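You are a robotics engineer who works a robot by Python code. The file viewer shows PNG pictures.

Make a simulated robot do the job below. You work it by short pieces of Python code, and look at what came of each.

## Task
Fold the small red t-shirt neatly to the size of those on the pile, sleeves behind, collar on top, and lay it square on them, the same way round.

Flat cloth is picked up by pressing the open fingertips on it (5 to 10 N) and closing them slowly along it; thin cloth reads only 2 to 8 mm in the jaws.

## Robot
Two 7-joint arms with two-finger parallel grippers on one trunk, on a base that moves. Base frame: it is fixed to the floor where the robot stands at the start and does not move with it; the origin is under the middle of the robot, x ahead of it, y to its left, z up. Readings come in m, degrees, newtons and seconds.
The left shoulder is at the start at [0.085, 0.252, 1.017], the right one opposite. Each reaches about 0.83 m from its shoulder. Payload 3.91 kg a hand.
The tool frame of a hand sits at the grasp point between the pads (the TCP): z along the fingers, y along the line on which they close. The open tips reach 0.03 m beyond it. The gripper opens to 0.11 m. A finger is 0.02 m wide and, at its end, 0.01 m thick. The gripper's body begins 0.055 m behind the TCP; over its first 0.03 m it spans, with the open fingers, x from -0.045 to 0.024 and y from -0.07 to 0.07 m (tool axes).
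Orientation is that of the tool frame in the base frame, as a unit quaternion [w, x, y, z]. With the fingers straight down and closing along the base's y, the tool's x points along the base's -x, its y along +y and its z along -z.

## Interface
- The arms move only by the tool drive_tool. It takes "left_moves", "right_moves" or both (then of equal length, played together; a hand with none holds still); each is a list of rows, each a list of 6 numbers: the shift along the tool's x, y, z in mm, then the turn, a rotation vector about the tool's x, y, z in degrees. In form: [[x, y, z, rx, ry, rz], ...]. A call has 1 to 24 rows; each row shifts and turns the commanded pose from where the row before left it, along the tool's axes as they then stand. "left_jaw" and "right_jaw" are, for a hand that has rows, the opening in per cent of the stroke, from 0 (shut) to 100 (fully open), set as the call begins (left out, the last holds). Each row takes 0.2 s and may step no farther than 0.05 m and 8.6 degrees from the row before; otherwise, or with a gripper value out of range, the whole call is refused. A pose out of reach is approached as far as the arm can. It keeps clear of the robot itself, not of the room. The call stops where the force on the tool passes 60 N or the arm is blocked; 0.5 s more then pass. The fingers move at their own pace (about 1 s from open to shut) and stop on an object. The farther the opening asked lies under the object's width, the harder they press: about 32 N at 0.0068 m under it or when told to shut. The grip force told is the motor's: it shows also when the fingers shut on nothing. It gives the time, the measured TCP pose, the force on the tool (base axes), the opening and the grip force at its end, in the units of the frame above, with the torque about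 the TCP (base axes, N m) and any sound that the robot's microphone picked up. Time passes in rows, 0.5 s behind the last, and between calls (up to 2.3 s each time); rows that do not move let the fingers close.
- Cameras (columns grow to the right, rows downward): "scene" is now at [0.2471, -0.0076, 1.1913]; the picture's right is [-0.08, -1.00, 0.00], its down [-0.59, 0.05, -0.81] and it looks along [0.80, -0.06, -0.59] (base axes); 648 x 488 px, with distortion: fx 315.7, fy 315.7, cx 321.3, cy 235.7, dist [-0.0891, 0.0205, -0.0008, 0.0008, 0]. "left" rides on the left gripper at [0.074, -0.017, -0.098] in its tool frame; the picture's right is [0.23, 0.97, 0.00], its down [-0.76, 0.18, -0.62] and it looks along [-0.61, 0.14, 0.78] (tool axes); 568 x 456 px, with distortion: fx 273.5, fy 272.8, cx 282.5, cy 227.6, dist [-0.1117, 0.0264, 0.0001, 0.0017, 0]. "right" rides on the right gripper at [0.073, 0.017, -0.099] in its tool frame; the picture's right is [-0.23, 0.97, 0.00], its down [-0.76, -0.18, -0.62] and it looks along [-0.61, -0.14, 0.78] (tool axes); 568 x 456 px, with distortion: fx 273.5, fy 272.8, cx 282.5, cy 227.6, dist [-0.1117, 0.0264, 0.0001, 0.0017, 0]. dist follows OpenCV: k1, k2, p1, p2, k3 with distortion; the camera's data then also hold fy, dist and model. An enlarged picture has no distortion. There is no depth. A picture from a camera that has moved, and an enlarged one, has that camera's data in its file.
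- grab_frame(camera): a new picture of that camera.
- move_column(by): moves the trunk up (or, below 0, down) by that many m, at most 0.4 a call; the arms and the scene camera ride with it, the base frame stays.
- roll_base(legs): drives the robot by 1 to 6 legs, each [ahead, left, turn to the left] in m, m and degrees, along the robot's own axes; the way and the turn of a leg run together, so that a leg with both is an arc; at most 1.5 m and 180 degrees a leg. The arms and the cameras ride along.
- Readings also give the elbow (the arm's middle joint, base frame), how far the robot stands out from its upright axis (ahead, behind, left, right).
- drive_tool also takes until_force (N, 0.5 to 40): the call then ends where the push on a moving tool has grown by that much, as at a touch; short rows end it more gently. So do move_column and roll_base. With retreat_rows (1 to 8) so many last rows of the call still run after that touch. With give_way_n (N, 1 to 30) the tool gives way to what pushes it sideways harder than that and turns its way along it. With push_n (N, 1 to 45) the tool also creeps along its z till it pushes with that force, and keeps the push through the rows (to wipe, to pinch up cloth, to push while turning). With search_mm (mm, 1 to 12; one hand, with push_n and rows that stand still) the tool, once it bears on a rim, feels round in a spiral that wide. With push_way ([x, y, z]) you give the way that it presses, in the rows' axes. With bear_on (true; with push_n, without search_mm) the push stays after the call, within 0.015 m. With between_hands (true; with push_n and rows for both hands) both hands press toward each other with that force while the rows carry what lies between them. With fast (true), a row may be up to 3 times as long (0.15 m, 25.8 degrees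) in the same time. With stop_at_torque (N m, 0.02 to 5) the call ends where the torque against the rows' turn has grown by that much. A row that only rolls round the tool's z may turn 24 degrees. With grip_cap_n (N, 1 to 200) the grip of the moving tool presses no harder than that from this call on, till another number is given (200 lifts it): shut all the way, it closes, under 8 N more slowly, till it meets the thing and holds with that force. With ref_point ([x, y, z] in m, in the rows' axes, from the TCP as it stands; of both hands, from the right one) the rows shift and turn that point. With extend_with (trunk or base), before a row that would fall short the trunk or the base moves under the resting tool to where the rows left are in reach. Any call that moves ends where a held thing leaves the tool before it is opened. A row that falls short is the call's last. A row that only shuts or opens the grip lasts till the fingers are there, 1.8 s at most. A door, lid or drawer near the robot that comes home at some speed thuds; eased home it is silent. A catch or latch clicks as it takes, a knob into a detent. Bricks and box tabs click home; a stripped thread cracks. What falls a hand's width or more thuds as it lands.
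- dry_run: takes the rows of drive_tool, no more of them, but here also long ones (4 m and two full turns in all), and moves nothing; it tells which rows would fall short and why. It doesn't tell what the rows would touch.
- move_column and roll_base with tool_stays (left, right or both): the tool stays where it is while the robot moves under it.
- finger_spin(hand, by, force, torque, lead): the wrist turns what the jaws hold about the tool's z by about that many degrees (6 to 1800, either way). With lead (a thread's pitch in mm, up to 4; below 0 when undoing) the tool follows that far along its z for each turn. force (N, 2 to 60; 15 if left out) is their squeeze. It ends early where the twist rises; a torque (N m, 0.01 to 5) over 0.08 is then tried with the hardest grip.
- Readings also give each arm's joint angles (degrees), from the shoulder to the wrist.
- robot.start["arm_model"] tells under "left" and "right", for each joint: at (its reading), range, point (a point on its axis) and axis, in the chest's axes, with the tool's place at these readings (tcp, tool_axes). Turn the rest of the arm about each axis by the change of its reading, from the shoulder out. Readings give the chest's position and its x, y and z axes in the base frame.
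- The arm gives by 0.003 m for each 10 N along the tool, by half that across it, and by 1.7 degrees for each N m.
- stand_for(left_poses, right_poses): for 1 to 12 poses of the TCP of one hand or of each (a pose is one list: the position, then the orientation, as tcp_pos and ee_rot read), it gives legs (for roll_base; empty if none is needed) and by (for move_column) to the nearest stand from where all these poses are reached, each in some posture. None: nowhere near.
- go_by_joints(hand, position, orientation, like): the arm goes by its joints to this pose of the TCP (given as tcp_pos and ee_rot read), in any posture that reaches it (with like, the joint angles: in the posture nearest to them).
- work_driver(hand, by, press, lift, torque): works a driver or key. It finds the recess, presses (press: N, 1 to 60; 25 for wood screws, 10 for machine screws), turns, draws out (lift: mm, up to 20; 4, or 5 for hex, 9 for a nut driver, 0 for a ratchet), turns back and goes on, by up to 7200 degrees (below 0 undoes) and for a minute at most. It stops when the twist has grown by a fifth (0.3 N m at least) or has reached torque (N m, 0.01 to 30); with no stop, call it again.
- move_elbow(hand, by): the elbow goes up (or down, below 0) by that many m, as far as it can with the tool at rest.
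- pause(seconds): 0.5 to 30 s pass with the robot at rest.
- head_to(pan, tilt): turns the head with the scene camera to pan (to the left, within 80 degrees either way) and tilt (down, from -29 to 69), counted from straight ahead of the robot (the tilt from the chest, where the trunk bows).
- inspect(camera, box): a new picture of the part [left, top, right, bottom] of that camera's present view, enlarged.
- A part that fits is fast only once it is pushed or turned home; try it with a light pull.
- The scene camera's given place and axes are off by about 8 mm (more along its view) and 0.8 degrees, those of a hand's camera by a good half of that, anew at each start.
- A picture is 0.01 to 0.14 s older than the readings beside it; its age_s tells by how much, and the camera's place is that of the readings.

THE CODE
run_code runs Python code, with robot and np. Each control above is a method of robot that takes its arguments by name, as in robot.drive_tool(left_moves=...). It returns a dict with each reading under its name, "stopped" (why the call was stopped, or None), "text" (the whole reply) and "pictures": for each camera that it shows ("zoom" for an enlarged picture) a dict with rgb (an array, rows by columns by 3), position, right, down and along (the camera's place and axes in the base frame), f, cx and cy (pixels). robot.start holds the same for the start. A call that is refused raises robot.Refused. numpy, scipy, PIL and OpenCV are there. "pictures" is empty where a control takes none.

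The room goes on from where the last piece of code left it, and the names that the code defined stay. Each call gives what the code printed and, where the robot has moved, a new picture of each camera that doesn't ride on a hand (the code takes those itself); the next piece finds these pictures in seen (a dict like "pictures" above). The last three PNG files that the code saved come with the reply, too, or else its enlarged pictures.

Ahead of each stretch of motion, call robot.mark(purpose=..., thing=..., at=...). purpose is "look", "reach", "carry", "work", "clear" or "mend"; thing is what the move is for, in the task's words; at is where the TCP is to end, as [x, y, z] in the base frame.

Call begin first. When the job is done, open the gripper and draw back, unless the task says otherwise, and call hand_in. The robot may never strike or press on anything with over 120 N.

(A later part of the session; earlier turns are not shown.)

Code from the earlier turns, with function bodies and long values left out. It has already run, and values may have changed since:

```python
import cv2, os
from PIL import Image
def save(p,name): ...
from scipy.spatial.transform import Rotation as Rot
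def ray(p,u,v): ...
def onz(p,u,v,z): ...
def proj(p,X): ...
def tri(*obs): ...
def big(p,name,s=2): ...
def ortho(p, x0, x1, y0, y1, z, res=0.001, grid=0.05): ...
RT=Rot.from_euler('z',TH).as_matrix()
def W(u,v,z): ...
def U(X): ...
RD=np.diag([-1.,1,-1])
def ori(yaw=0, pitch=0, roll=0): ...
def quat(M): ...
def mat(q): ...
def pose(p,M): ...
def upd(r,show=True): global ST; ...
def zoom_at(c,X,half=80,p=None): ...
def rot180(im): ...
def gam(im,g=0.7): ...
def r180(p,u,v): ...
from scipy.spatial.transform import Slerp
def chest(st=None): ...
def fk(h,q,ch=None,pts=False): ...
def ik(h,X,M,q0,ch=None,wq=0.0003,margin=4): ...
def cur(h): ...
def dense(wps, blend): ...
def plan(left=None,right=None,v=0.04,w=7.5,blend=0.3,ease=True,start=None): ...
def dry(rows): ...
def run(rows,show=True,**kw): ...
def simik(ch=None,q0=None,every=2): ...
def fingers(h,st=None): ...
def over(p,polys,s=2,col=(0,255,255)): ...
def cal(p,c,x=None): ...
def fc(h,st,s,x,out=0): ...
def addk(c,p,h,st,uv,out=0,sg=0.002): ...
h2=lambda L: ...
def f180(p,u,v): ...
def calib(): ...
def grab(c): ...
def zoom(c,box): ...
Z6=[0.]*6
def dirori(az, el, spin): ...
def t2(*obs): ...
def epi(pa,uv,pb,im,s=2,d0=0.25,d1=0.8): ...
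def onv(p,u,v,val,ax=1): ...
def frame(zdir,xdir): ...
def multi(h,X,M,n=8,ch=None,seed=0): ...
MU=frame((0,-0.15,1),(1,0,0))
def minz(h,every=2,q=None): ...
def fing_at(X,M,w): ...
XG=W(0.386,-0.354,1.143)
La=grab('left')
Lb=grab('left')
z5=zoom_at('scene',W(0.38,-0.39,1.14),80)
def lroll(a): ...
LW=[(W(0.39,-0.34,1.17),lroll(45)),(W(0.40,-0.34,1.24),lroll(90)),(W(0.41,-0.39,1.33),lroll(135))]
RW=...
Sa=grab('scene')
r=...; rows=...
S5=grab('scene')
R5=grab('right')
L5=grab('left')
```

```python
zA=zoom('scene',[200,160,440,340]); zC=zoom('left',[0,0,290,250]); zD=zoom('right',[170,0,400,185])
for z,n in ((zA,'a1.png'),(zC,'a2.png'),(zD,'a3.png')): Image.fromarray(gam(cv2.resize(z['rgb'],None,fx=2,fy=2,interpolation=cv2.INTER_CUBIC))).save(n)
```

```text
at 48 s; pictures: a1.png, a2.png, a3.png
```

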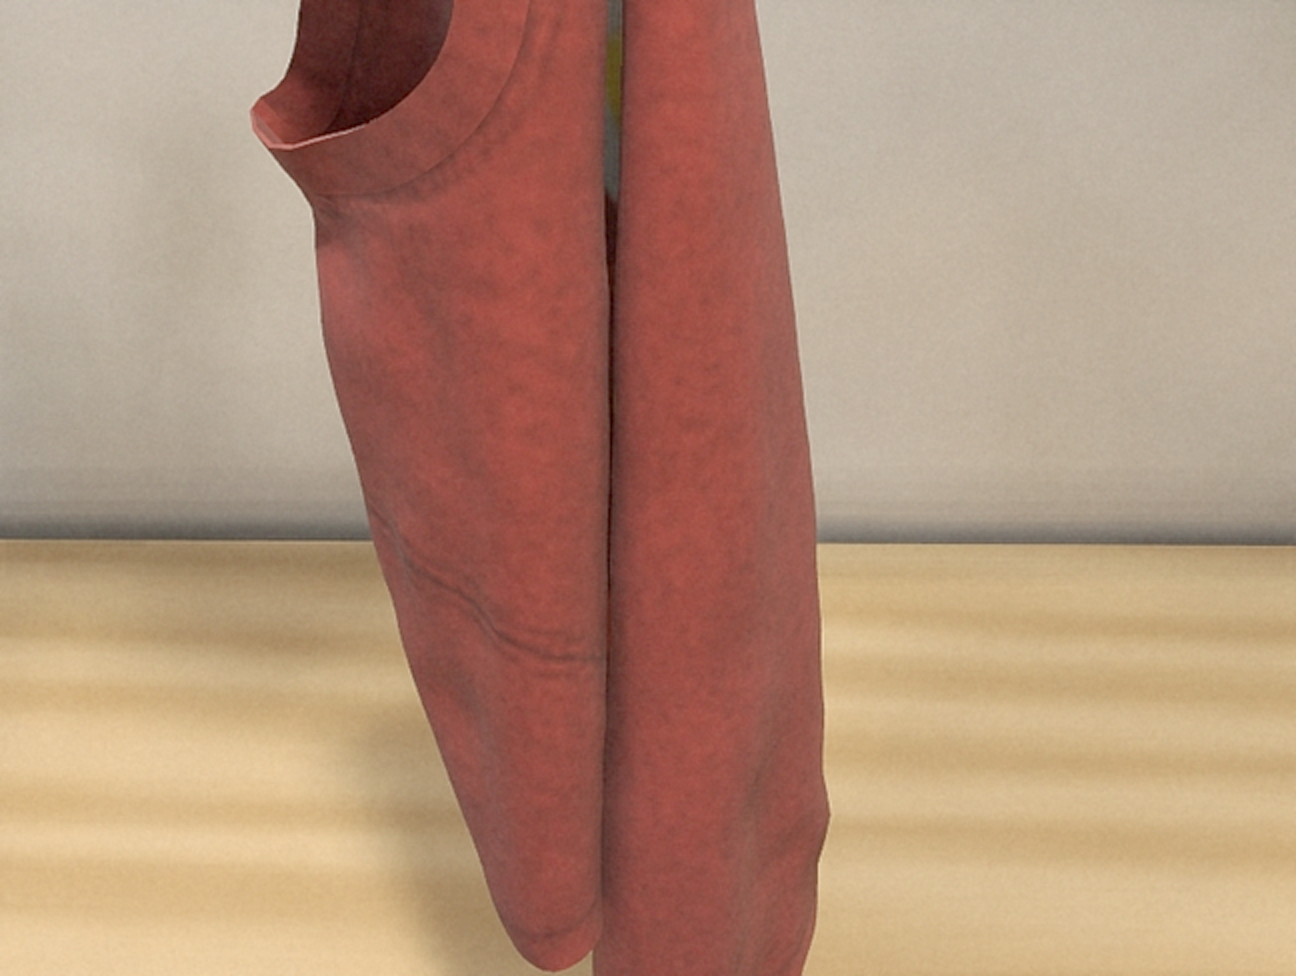

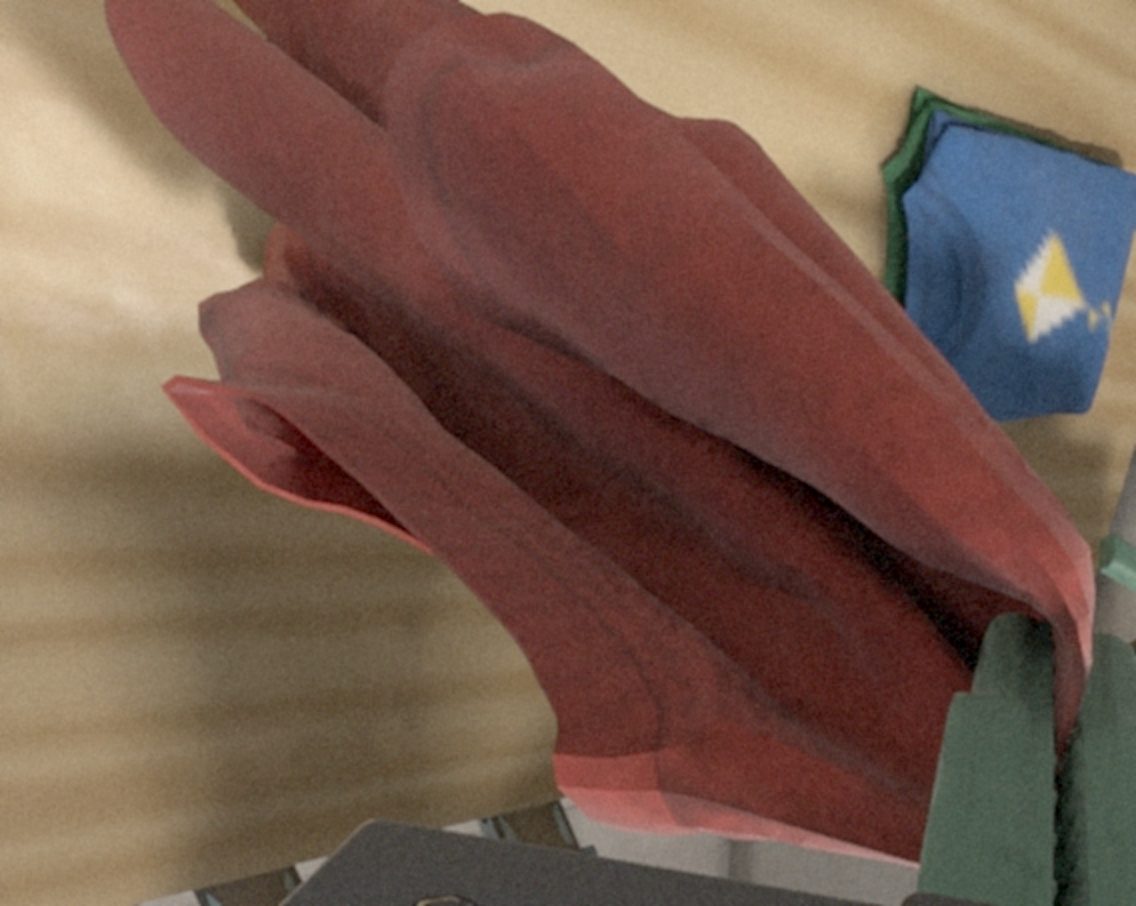

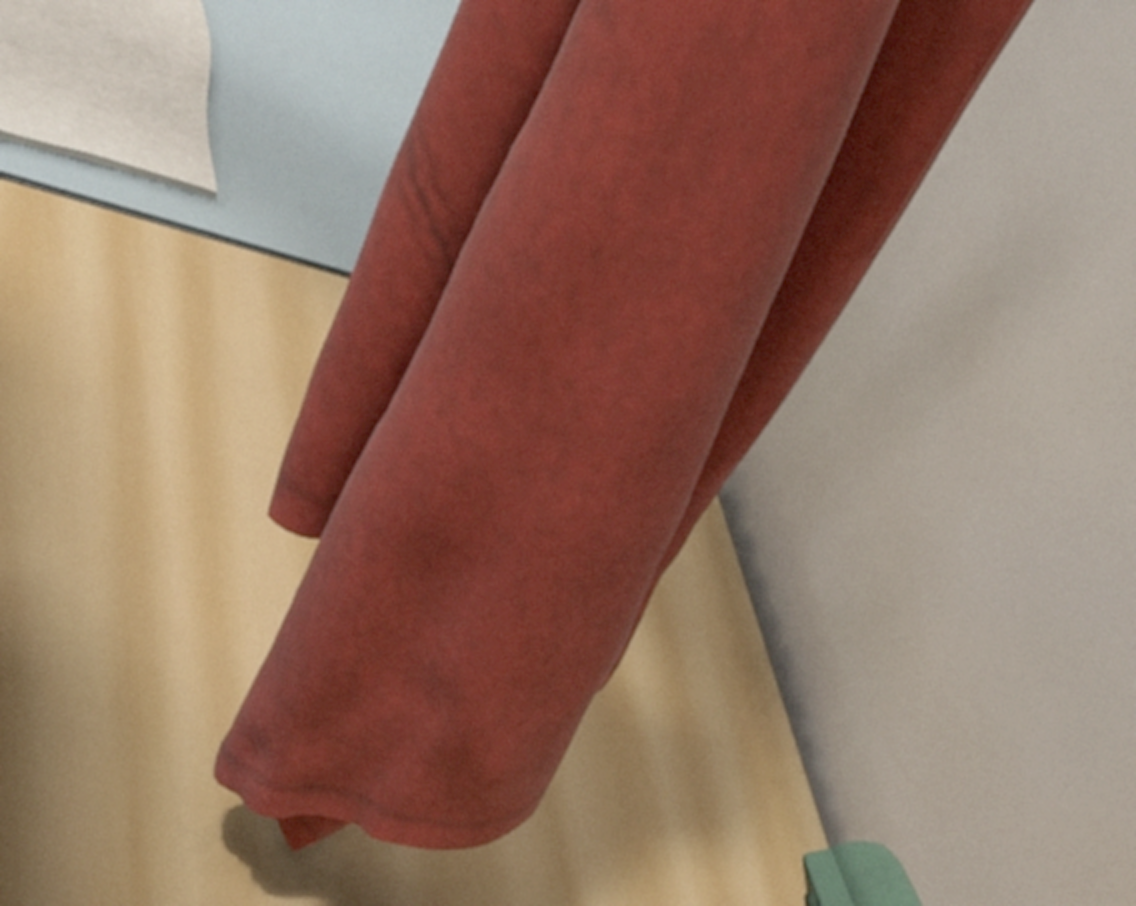

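```python
print('tip2',t2((zA,255,120),(zC,165,385)))
print('tip1',t2((S5,487,187),(zC,562,790)))
print('armhole',t2((zA,520,650),(zD,412,175)))
print('sleeve end',t2((zA,560,968),(zD,285,528)))
print('hem low',t2((S5,628,756),(zD,295,848)))
print('neck front',t2((zA,290,147),(zC,262,485)))
for uv in ((200,305),(200,330),(218,370),(262,278)):
    for a in ((380,540),(322,310)): print(uv,a,t2((zA,*a),(zC,*uv)))
```

```text
tip2 (array([ 0.4082, -0.3238,  1.1706]), [0.0002, 0.0002])
tip1 (array([ 0.3871, -0.3416,  1.2779]), [0.0009, 0.0009])
armhole (array([ 0.3646, -0.3801,  1.0376]), [0.0031, 0.0031])
sleeve end (array([ 0.3542, -0.3857,  0.9171]), [0.0008, 0.0008])
hem low (array([ 0.3932, -0.3968,  0.7327]), [0.0044, 0.0044])
neck front (array([ 0.3913, -0.3336,  1.1726]), [0.0015, 0.0015])
(200, 305) (380, 540) (array([ 0.3906, -0.344 ,  1.0572]), [0.0014, 0.0014])
(200, 305) (322, 310) (array([ 0.4069, -0.3355,  1.1194]), [0.0025, 0.0025])
(200, 330) (380, 540) (array([ 0.3861, -0.3435,  1.0609]), [0.0001, 0.0001])
(200, 330) (322, 310) (array([ 0.403 , -0.3351,  1.1217]), [0.0012, 0.0012])
(218, 370) (380, 540) (array([ 0.3786, -0.3444,  1.0675]), [0.0008, 0.0008])
(218, 370) (322, 310) (array([ 0.3966, -0.336 ,  1.126 ]), [0.0007, 0.0007])
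(262, 278) (380, 540) (array([ 0.3955, -0.351 ,  1.0556]), [0.0093, 0.0093])
(262, 278) (322, 310) (array([ 0.411 , -0.3411,  1.1185]), [0.009, 0.009])
at 48 s; pictures: none, as the robot has not moved
```

```python
def fw(az,p):  # fingers toward azimuth az, p degrees from straight down, camera on top
    a=np.radians(az);q=np.radians(p)
    return frame((np.sin(q)*np.cos(a),np.sin(q)*np.sin(a),-np.cos(q)),(np.cos(q)*np.cos(a),np.cos(q)*np.sin(a),np.sin(q)))
for az,p,X in ((15,60,(0.50,-0.36,1.35)),(25,60,(0.50,-0.34,1.35)),(10,70,(0.51,-0.38,1.35))):
    rows=plan(left=[(W(*X),fw(az,p))],right=[(W(0.33,-0.45,1.10),fw(20,78))],v=0.03,w=7); print(az,p); dry(rows); simik()
```

```text
15 60
13 rows: right hand would fall short: row 8, 9, 11, 12, 13 (row 8: joint 4 at its end (1 is at the shoulder); short by 0.01 m and 3.0 degrees; another posture of the arm reaches the last pose; with extend_with the robot looks for a place from which the rows are in reach)
left q [ 166.    4. -121.   71.  -91.   70.   78.] worst [0.    0.004] elbow [ 0.1396 -0.1699  1.421 ]
right q [ 166.    0. -140.  138. -160.   74.  153.] worst [0.019 4.328] elbow [ 0.1428 -0.651   1.4156]
25 60
14 rows: right hand would fall short: row 9, 10, 11, 13, 14 (row 9: joint 4 at its end (1 is at the shoulder); short by 0.018 m and 5.0 degrees; another posture of the arm reaches the last pose; with extend_with the robot looks for a place from which the rows are in reach)
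left q [ 166.    1. -124.   67.  -90.   77.   82.] worst [0.    0.003] elbow [ 0.1401 -0.1854  1.4197]
right q [ 166.    0. -140.  138. -160.   74.  153.] worst [0.021 6.512] elbow [ 0.1428 -0.651   1.4156]
10 70
14 rows: right hand would fall short: row 9, 10, 11, 13, 14 (row 9: joint 4 at its end (1 is at the shoulder); short by 0.018 m and 5.0 degrees; another posture of the arm reaches the last pose; with extend_with the robot looks for a place from which the rows are in reach)
left q [ 166.    3. -123.   77. -103.   64.   86.] worst [0.    0.004] elbow [ 0.1401 -0.171   1.4205]
right q [ 166.    0. -140.  138. -160.   74.  153.] worst [0.021 6.513] elbow [ 0.1428 -0.651   1.4156]
at 49 s; pictures: scene
```

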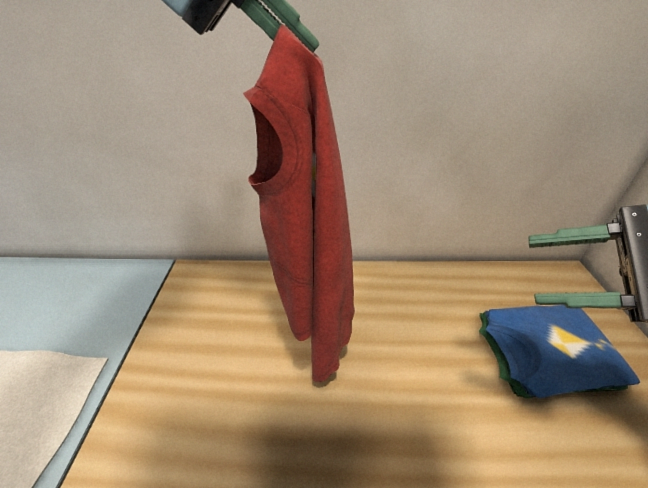

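```python
FL=np.diag([-1.,-1,1])
for az,p,X,fl in ((25,75,(0.40,-0.40,1.10),0),(25,75,(0.40,-0.40,1.10),1),(35,80,(0.41,-0.41,1.10),0),(35,80,(0.41,-0.41,1.10),1)):
    M=fw(az,p)@(FL if fl else np.eye(3))
    rows=plan(left=[(W(0.51,-0.33,1.35),fw(30,62))],right=[(W(*X),M),(W(*X)+0.1*M[:,2],M)],v=0.03,w=7); print(az,p,fl); dry(rows); simik()
```

```text
Traceback (most recent call last):
  File "code29", line 5, in <module>
    rows=plan(left=[(W(0.51,-0.33,1.35),fw(30,62))],right=[(W(*X),M),(W(*X)+0.1*M[:,2],M)],v=0.03,w=7); print(az,p,fl); dry(rows); simik()
  File "code10", line 51, in plan
    cost=c if cost is None else np.maximum(cost,c)
                                ~~~~~~~~~~^^^^^^^^
ValueError: operands could not be broadcast together with shapes (60,) (120,)
at 49 s; pictures: none, as the robot has not moved
```

```python
for az,p,X,fl in ((25,75,(0.40,-0.40,1.10),0),(25,75,(0.40,-0.40,1.10),1),(35,80,(0.41,-0.41,1.10),0),(35,80,(0.41,-0.41,1.10),1)):
    M=fw(az,p)@(FL if fl else np.eye(3))
    rows=plan(left=[(W(0.51,-0.33,1.35),fw(30,62))]*2,right=[(W(*X),M),(W(*X)+0.1*M[:,2],M)],v=0.03,w=7); print(az,p,fl); dry(rows); simik()
```

```text
25 75 0
17 rows: right hand would fall short: row 13, 14, 15, 16 (row 13: joint 5 at its end (1 is at the shoulder); short by 0.029 m and 5.0 degrees; another posture of the arm reaches the last pose; with extend_with the robot looks for a place from which the rows are in reach)
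left q [ 166.   -2. -128.   64.  -89.   78.   84.] worst [0.    0.003] elbow [ 0.1419 -0.2015  1.4164]
right q [ 138.    6. -125.   97. -160.   49.  118.] worst [0.004 3.015] elbow [ 0.231  -0.6803  1.2901]
25 75 1
23 rows: right hand would fall short: row 20, 21, 23 (row 20: joint 5 at its end (1 is at the shoulder); short by 0.007 m and 1.0 degrees; another posture of the arm reaches the last pose; with extend_with the robot looks for a place from which the rows are in reach)
left q [ 166.   -2. -128.   64.  -89.   78.   84.] worst [0.    0.002] elbow [ 0.142  -0.2013  1.4163]
right q [ 138.    6. -125.   97. -160.   49.  -62.] worst [0.003 2.982] elbow [ 0.231  -0.6804  1.29  ]
35 80 0
17 rows: every row is in reach
left q [ 166.   -2. -128.   64.  -89.   78.   84.] worst [0.    0.003] elbow [ 0.1419 -0.2015  1.4164]
right q [  74.    7.  -46.   96. -160.   49.   23.] worst [0.005 4.057] elbow [ 0.1912 -0.6919  0.9718]
35 80 1
23 rows: right hand would fall short: row 19, 20, 21, 22 (row 19: joint 5 at its end (1 is at the shoulder); short by 0.005 m and 2.0 degrees; another posture of the arm reaches the last pose; with extend_with the robot looks for a place from which the rows are in reach)
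left q [ 166.   -2. -128.   64.  -89.   78.   84.] worst [0.    0.002] elbow [ 0.142  -0.2013  1.4163]
right q [  75.    7.  -46.   96. -160.   49. -156.] worst [0.005 4.053] elbow [ 0.1914 -0.6922  0.9722]
at 49 s; pictures: scene
```

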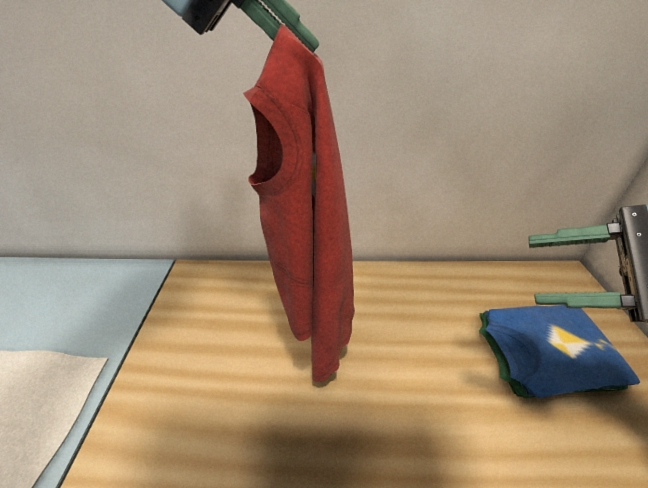

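```python
rows=plan(left=[(W(0.51,-0.33,1.37),fw(35,62))],right=[(W(0.37,-0.49,1.13),fw(42,66))],v=0.02,w=6); t=dry(rows); simik()
if 'every row' in t:
    robot.mark(purpose='reach',thing='other shoulder of the small red t-shirt',at=list(W(0.46,-0.38,1.10)))
    r=run(rows,right_jaw=45)
    S6=grab('scene');R6=grab('right');L6=grab('left')
    big(S6,'a1.png');Image.fromarray(gam(cv2.resize(np.hstack([L6['rgb'],R6['rgb']]),None,fx=1.5,fy=1.5))).save('a2.png')
```

```text
17 rows: every row is in reach
left q [ 165.   -6. -130.   54.  -86.   82.   81.] worst [0.    0.003] elbow [ 0.1434 -0.2252  1.4103]
right q [  95.   45.  -60.  129. -133.   59.   43.] worst [0.    0.007] elbow [ 0.1662 -0.8849  1.0979]
t=52.9 stopped=None
 left U=[ 0.5104 -0.3295  1.3701] F=[0.0, -0.5, -0.6] w=0.0026 g=32.1 q=[158.6, -2.2, -114.4, 54.4, -101.9, 90.2, 80.3]
 right U=[ 0.3703 -0.4896  1.1285] F=[2.0, -1.8, -1.6] w=0.0496 g=0.0 q=[98.2, 45.7, -64.0, 129.1, -132.1, 56.7, 45.3]
["left joints allow a turn about the tool's z of: [250.0, -90.0]", "right joints allow a turn about the tool's z of: [180.0, -280.0]"]
at 54 s; pictures: scene, a1.png, a2.png
```

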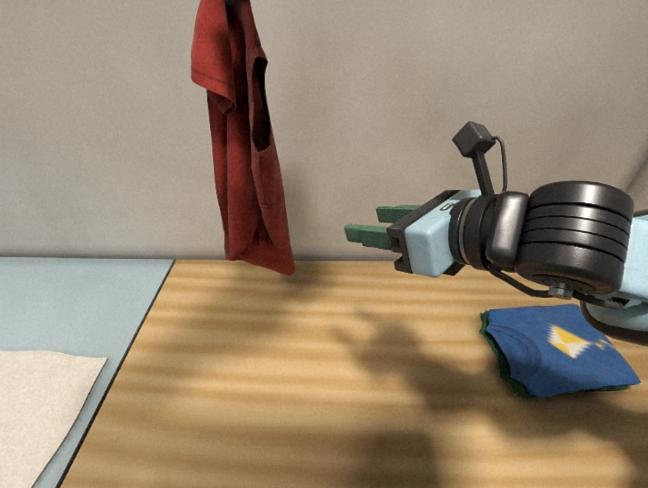

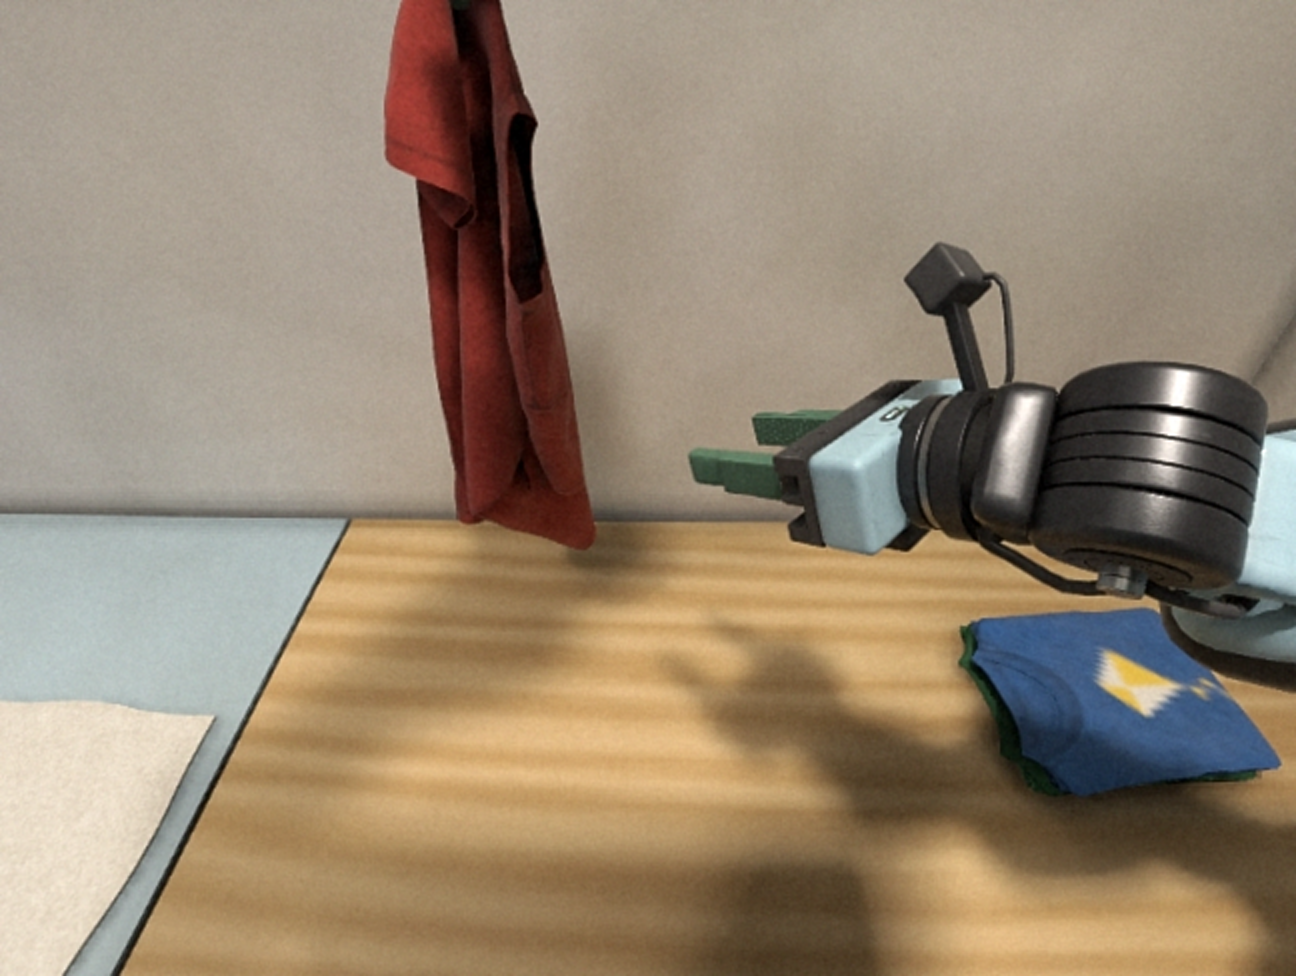

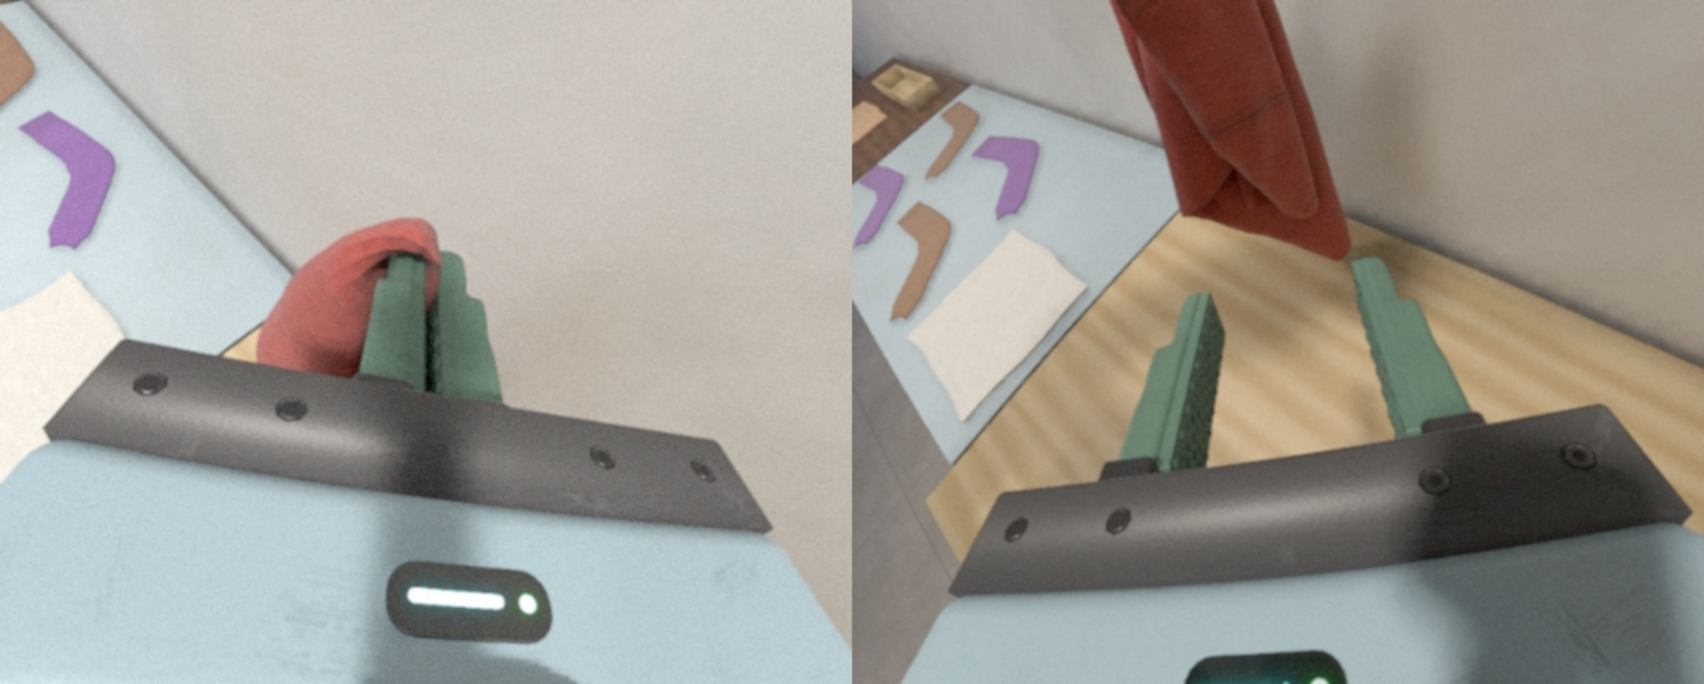

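```python
zA=zoom('scene',[170,130,370,280]); zD=zoom('right',[150,0,370,177])
def sv(z,n,s=2): Image.fromarray(gam(cv2.resize(z['rgb'],None,fx=s,fy=s,interpolation=cv2.INTER_CUBIC))).save(n)
sv(zA,'a1.png');sv(zD,'a2.png')
```

```text
at 56 s; pictures: a1.png, a2.png
```

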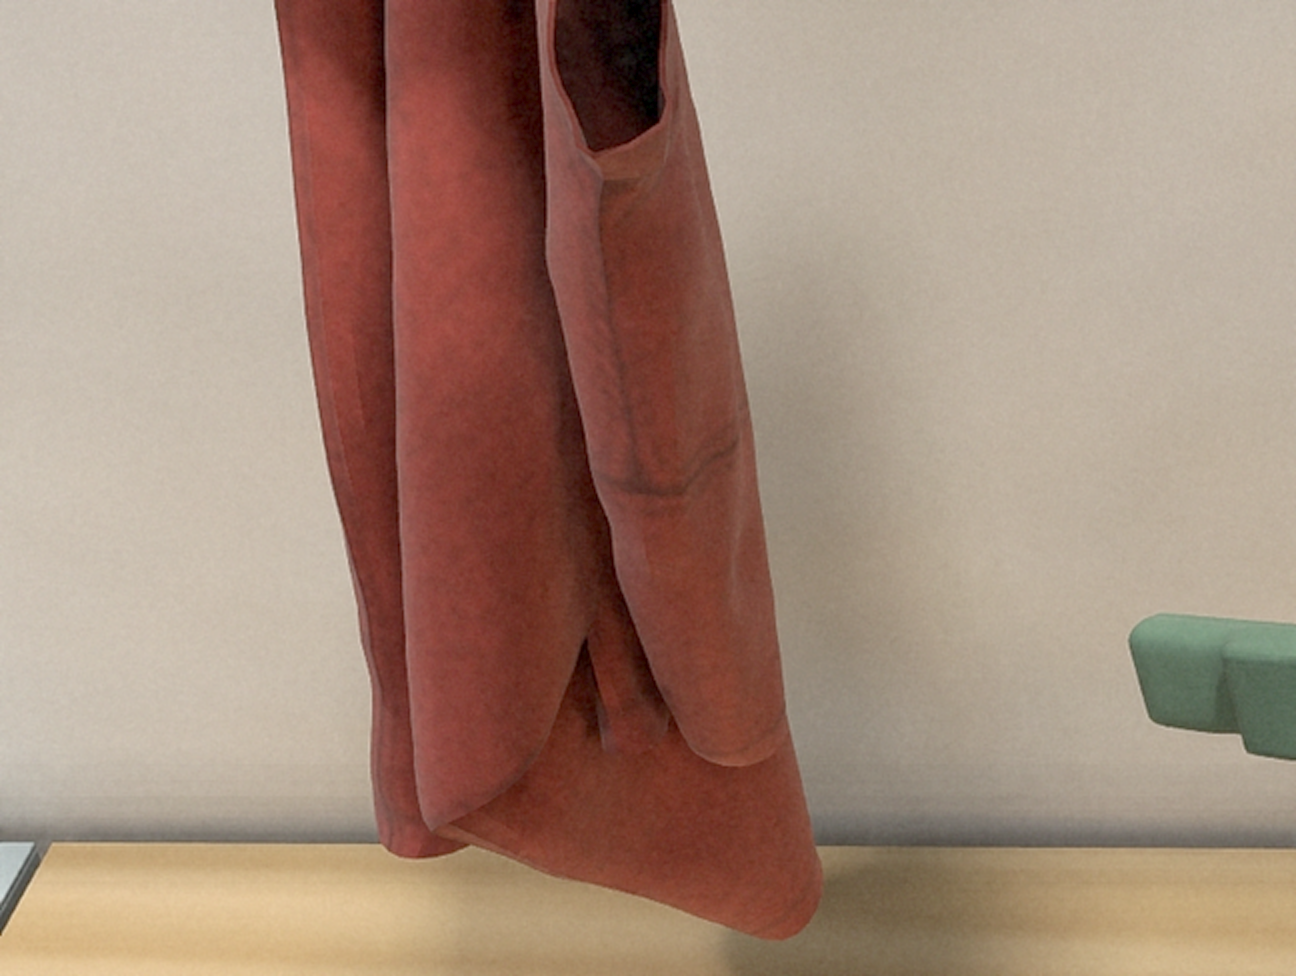

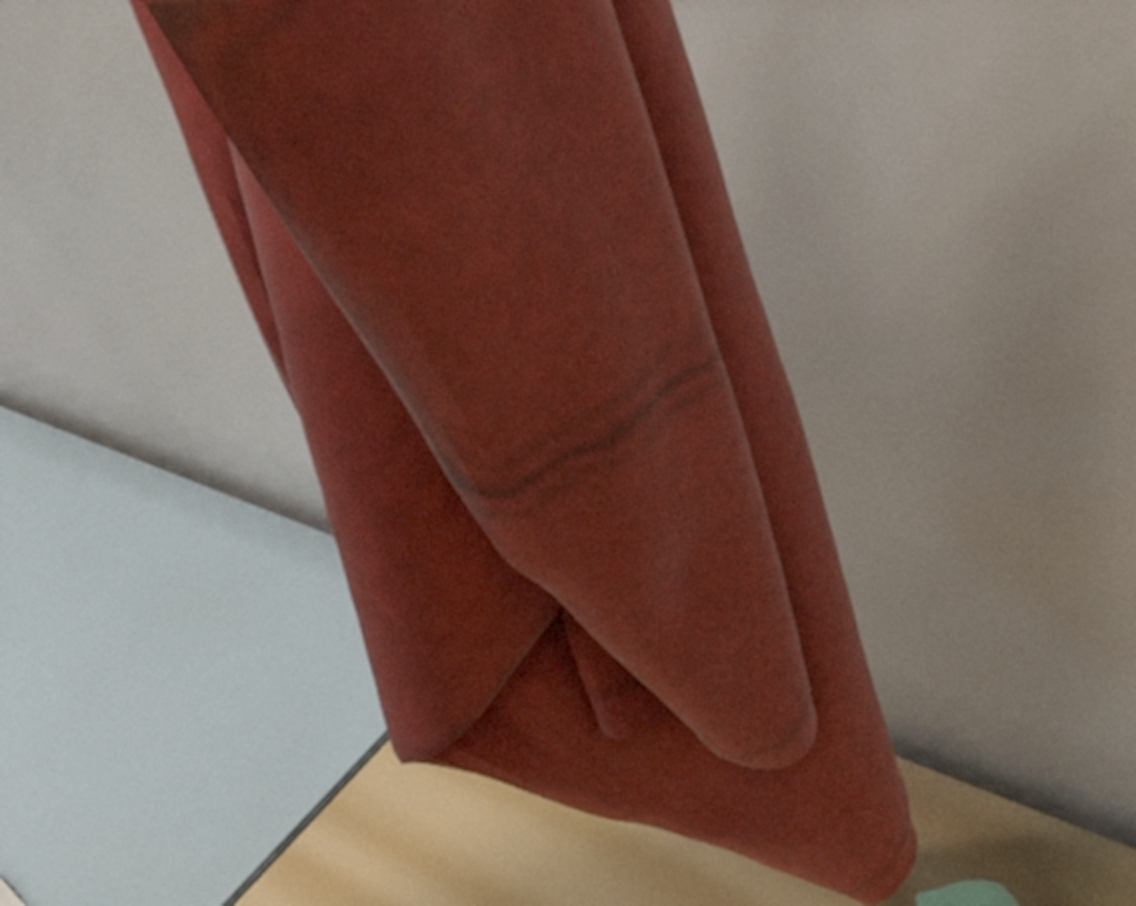

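```python
print('T',t2((zA,640,488),(zD,470,490)))
print('T+',t2((zA,680,490),(zD,520,490)))
print('collar base',t2((zA,603,180),(zD,150,3)))
print('arm seam mid',t2((zA,730,445),(zD,615,437)))
print('sleeve end',t2((zA,730,765),(zD,765,768)))
print('low',t2((zA,780,938),(zD,870,903)))
print('leftlow',t2((zA,435,828),(zD,410,762)))
print(U(zA['position']),U(zD['position']))
```

```text
T (array([ 0.4843, -0.332 ,  1.086 ]), [0.003, 0.003])
T+ (array([ 0.4899, -0.3405,  1.083 ]), [0.002, 0.002])
collar base (array([ 0.4622, -0.3363,  1.1768]), [0.002, 0.002])
arm seam mid (array([ 0.5099, -0.3513,  1.0839]), [0.002, 0.002])
sleeve end (array([ 0.5455, -0.3376,  0.9453]), [0.0033, 0.0033])
low (array([ 0.5813, -0.3431,  0.8339]), [0.0028, 0.0028])
leftlow (array([ 0.4718, -0.2668,  0.9867]), [0.0024, 0.0024])
[ 0.0664 -0.4135  1.351 ] [ 0.3407 -0.5382  1.2391]
at 56 s; pictures: none, as the robot has not moved
```

```python
MG=fw(20,63); XG=W(0.481,-0.338,1.102)
rows=plan(right=[(XG-0.06*MG[:,2],MG),(XG,MG)],v=0.025,w=6); t=dry(rows); simik()
if 'every row' in t:
    rows=plan(right=[(XG-0.06*MG[:,2],MG)],v=0.025,w=6)
    r=run(rows,right_jaw=48)
    zA=zoom('scene',[170,130,370,280]); zD=zoom('right',[150,0,430,225])
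    Image.fromarray(gam(over(zA,fing_at(XG,MG,0.053)+fingers('right'),2))).save('a1.png')
    Image.fromarray(gam(over(zD,fing_at(XG,MG,0.053)+fingers('right'),2))).save('a2.png')
```

```text
10 rows: every row is in reach
right q [ 103.    8.  -74.   93. -155.   73.   63.] worst [0.    0.002] elbow [ 0.2501 -0.6865  1.1129]
t=57.6 stopped=None
 left U=[ 0.5109 -0.3298  1.3701] F=[-0.1, -0.7, -0.7] w=0.0026 g=31.8 q=[158.7, -2.3, -114.4, 54.1, -101.9, 90.2, 80.1]
 right U=[ 0.4303 -0.3563  1.13  ] F=[1.9, -0.6, -0.2] w=0.0528 g=0.0 q=[104.7, 11.1, -71.3, 105.4, -153.2, 83.1, 65.1]
["right joints allow a turn about the tool's z of: [120.0, -250.0]"]
at 58 s; pictures: scene, a1.png, a2.png
```

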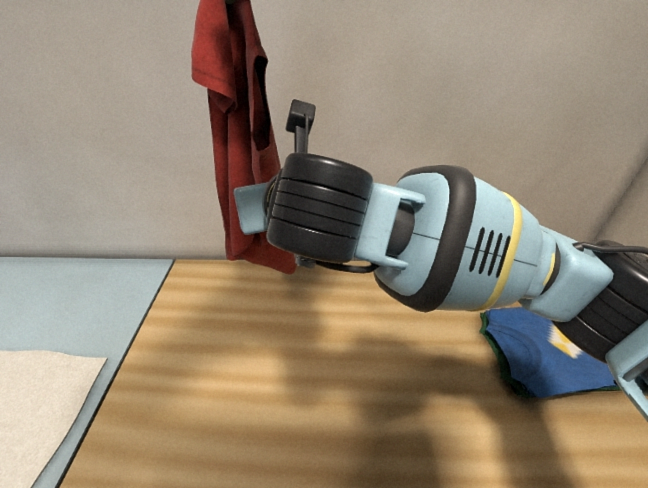

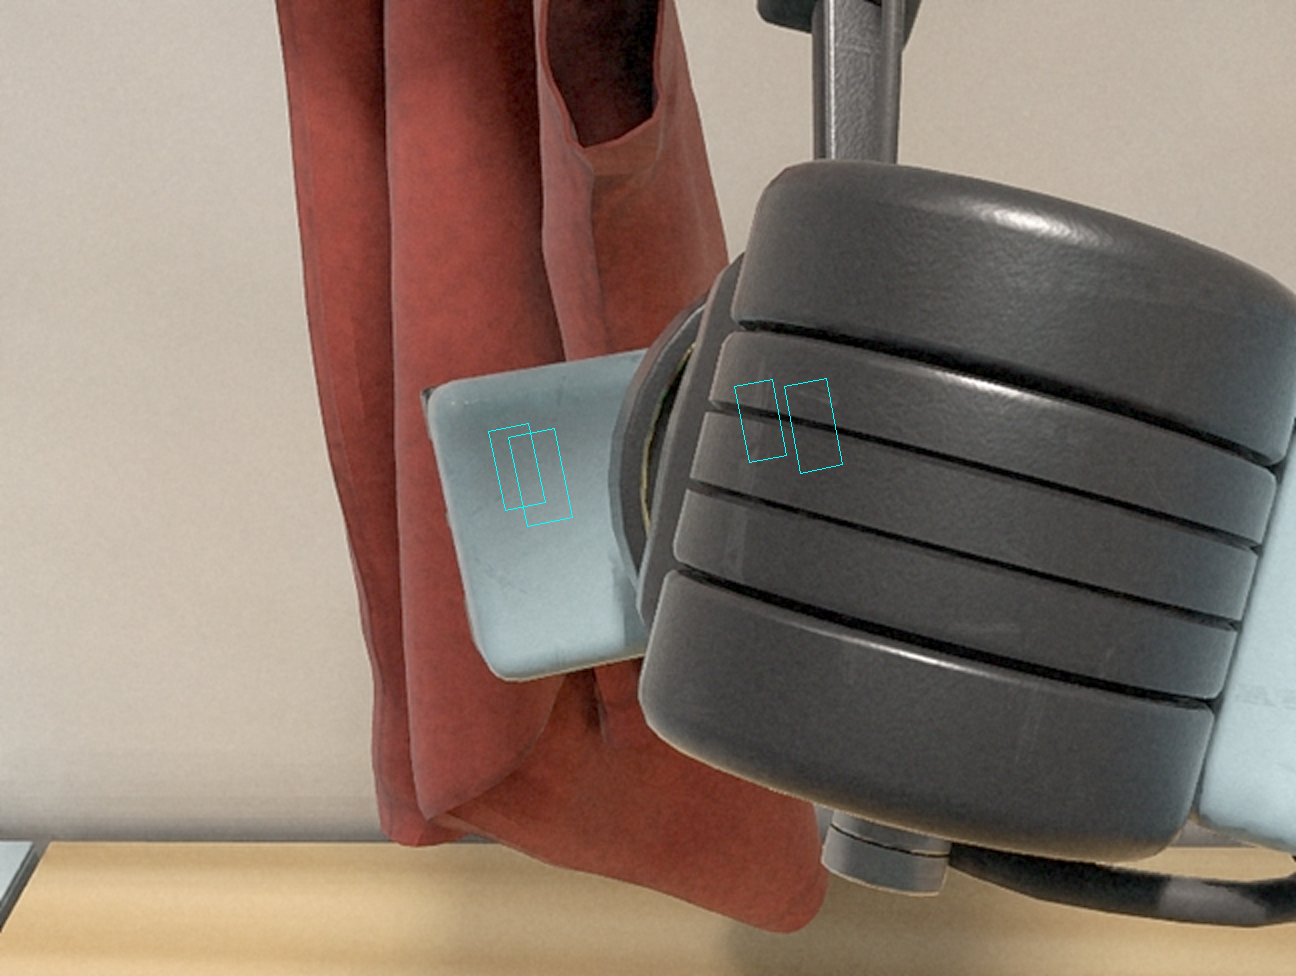

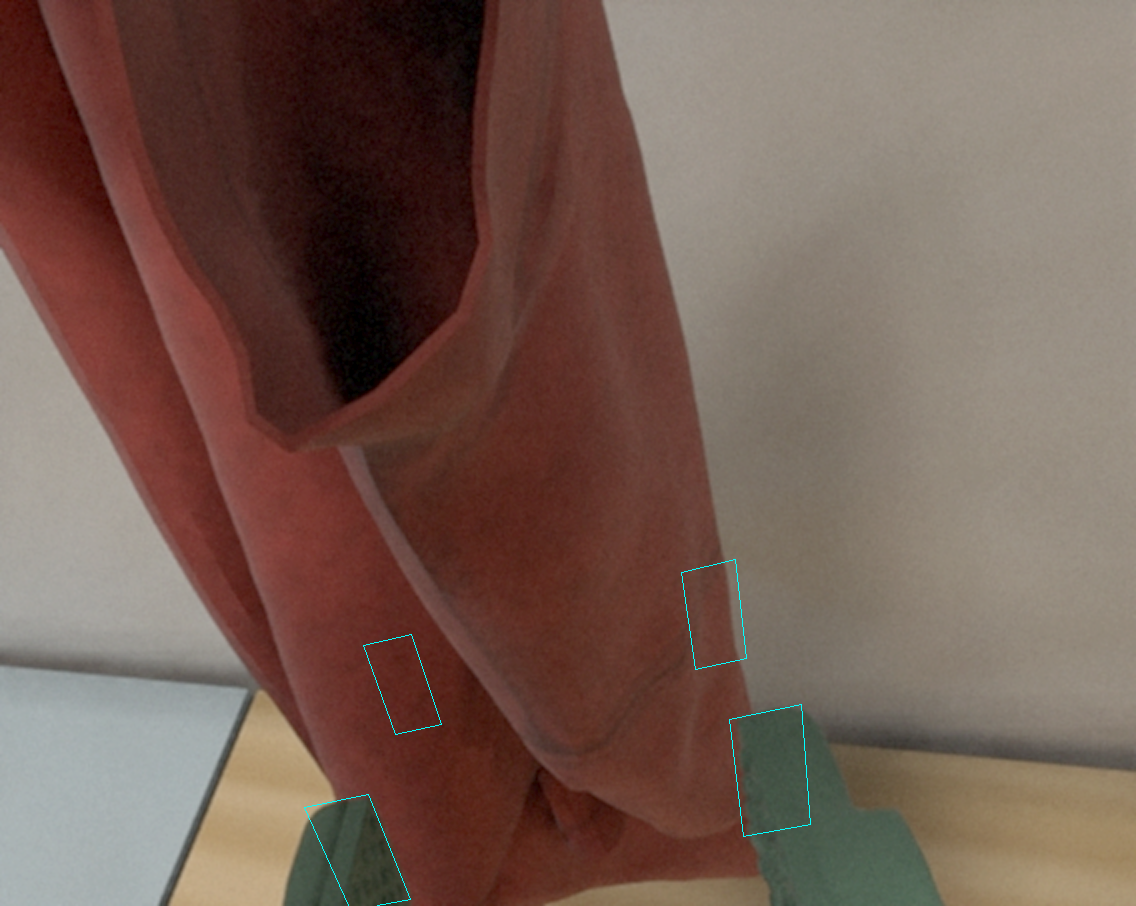

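```python
rows=plan(right=[(W(0.482,-0.336,1.102),MG)],v=0.018)
r=run(rows,show=False)
Ra=grab('right')
r=upd(robot.drive_tool(right_moves=[Z6]*4,right_jaw=0))
Rb=grab('right')
Image.fromarray(gam(cv2.resize(np.hstack([Ra['rgb'],Rb['rgb']]),None,fx=1.5,fy=1.5))).save('a1.png')
print(np.linalg.norm(cur('left')[0]-cur('right')[0]))
```

```text
t=65.2 stopped=None
 left U=[ 0.511  -0.3295  1.3702] F=[0.0, -0.6, -0.8] w=0.0026 g=31.9 q=[158.7, -2.2, -114.4, 54.1, -101.9, 90.2, 80.1]
 right U=[ 0.4824 -0.3363  1.1013] F=[1.8, -0.9, -0.3] w=0.0032 g=4.4 q=[102.9, 7.2, -73.0, 92.1, -155.7, 73.3, 61.9]
0.27049563767277296
at 65 s; pictures: scene, a1.png
```

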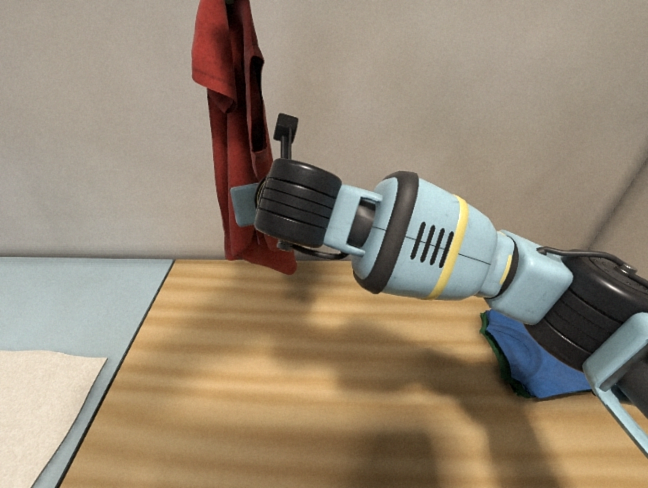

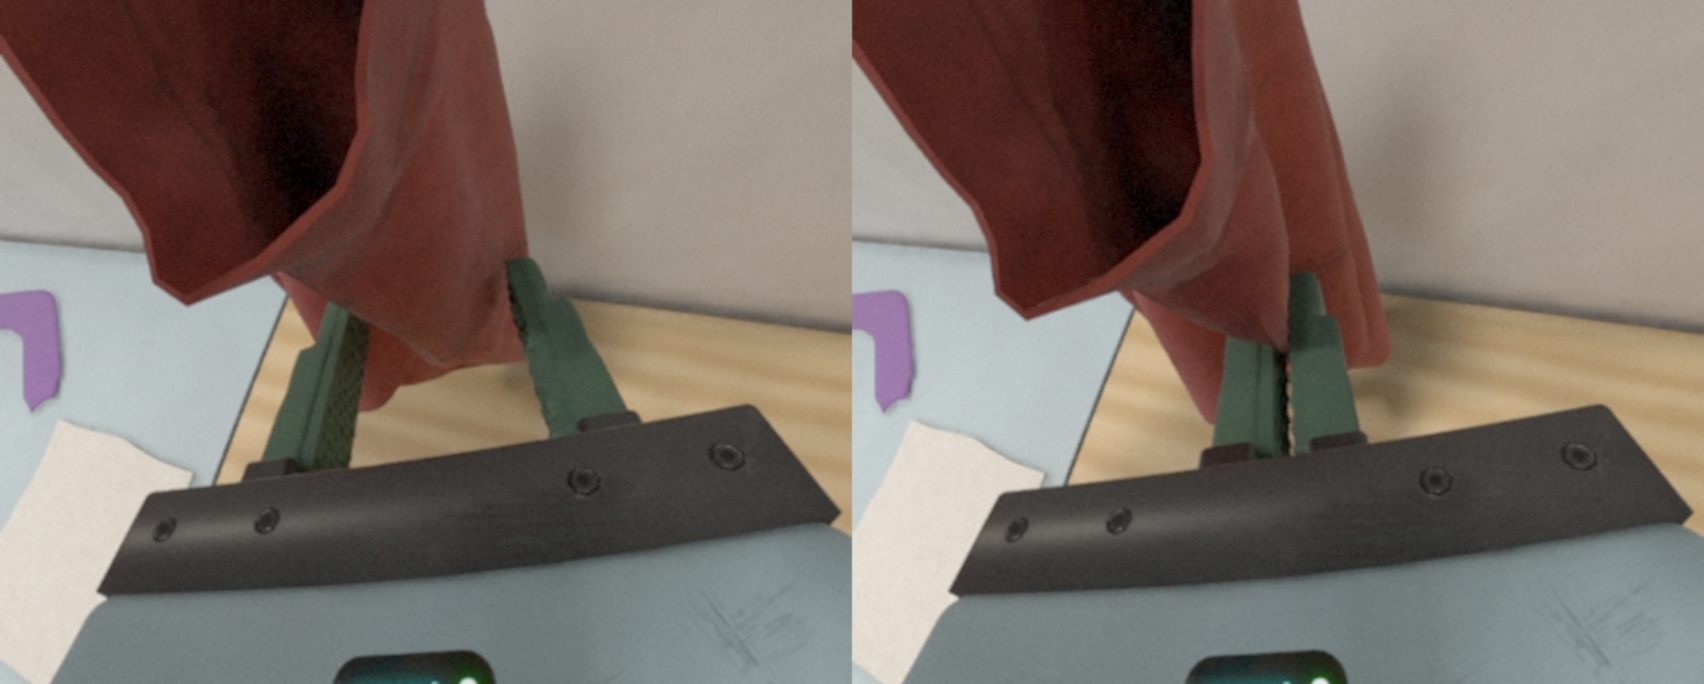

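```python
def hold(p,inw=0):  # jaws along u, camera to the left, fingers leaning ahead by p and to the left by inw
    return RT@Rot.from_euler('y',-p,degrees=True).as_matrix()@Rot.from_euler('x',inw,degrees=True).as_matrix()@Rot.from_euler('z',-90,degrees=True).as_matrix()@RD
def pairpath(c1,e1,d1,ML1,MR1,n=6,bulge=np.zeros(3)):
    (pl,ml),(pr,mr)=cur('left'),cur('right'); c0=(pl+pr)/2; e0=pl-pr; d0=np.linalg.norm(e0); e0/=d0
    ax=np.cross(e0,e1); an=np.arctan2(np.linalg.norm(ax),e0@e1); ax/=max(np.linalg.norm(ax),1e-9)
    Lw=[];Rw=[]
    for s in np.linspace(0,1,n+1)[1:]:
        e=Rot.from_rotvec(ax*an*s).apply(e0); c=c0+(c1-c0)*s+bulge*np.sin(np.pi*s); d=d0+(d1-d0)*s
        Lw.append((c+e*d/2,Slerp([0,1],Rot.from_matrix([ml,ML1]))(s).as_matrix())); Rw.append((c-e*d/2,Slerp([0,1],Rot.from_matrix([mr,MR1]))(s).as_matrix()))
    return Lw,Rw
EV=RT@np.array([0,1.,0]); EU=RT@np.array([1.,0,0]); EZ=np.array([0,0,1.])
for uc,p,inw in ((0.36,30,10),(0.36,20,10),(0.33,30,15)):
    Lw,Rw=pairpath(W(uc,-0.40,1.28),EV,0.268,hold(p,-inw),hold(p,inw))
    rows=plan(left=Lw,right=Rw,v=0.025,w=6); dry(rows); simik()
```

```text
15 rows: every row is in reach
left q [159.  40. -98. 103. -74.  80. 152.] worst [0.    0.002] elbow [0.1207 0.0252 1.3562]
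right q [133.  31. -64. 101. -92. 103. -22.] worst [0.    0.002] elbow [ 0.1993 -0.8179  1.2752]
15 rows: every row is in reach
left q [158.  37. -98.  95. -65.  86. 148.] worst [0.    0.002] elbow [0.1326 0.0099 1.3581]
right q [132.  27. -62.  93. -86. 108. -24.] worst [0.    0.002] elbow [ 0.2086 -0.8004  1.2737]
15 rows: every row is in reach
left q [160.  45. -97. 109. -71.  77. 153.] worst [0.    0.002] elbow [0.1051 0.0467 1.3488]
right q [132.  34. -61. 107. -88. 100. -19.] worst [0.    0.002] elbow [ 0.1915 -0.8362  1.2684]
at 65 s; pictures: scene
```

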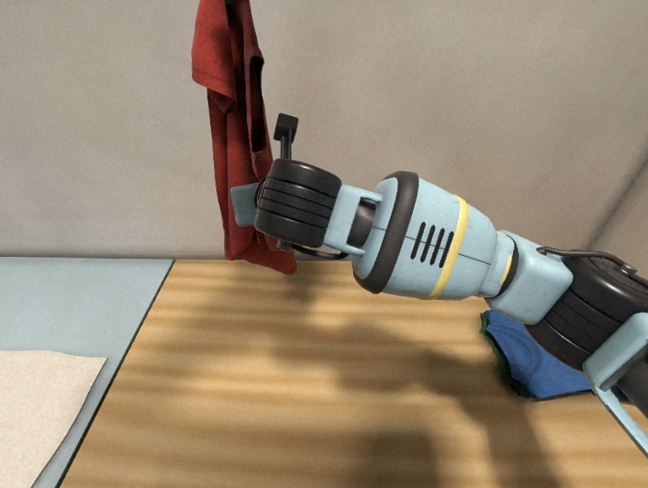

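```python
Lw,Rw=pairpath(W(0.35,-0.40,1.28),EV,0.272,hold(25,-5),hold(25,5))
rows=plan(left=Lw,right=Rw,v=0.022,w=5.5); t=dry(rows)
if 'every row' in t:
    robot.mark(purpose='work',thing='small red t-shirt',at=list(Lw[-1][0]))
    r=run(rows)
    S7=grab('scene');R7=grab('right');L7=grab('left')
    sv(S7,'a1.png');Image.fromarray(gam(cv2.resize(np.hstack([L7['rgb'],R7['rgb']]),None,fx=1.5,fy=1.5))).save('a2.png')
```

```text
16 rows: every row is in reach
t=68.8 stopped=None
 left U=[ 0.3487 -0.2646  1.2805] F=[-0.1, -0.9, -0.4] w=0.0026 g=32.0 q=[156.3, 37.2, -93.5, 100.1, -73.0, 90.3, 153.2]
 right U=[ 0.3492 -0.5347  1.281 ] F=[0.5, 0.7, 0.0] w=0.0032 g=5.8 q=[141.2, 30.0, -73.4, 97.6, -83.7, 102.8, -21.1]
["left joints allow a turn about the tool's z of: [320.0, -20.0]", "right joints allow a turn about the tool's z of: [190.0, -150.0]"]
at 70 s; pictures: scene, a1.png, a2.png
```

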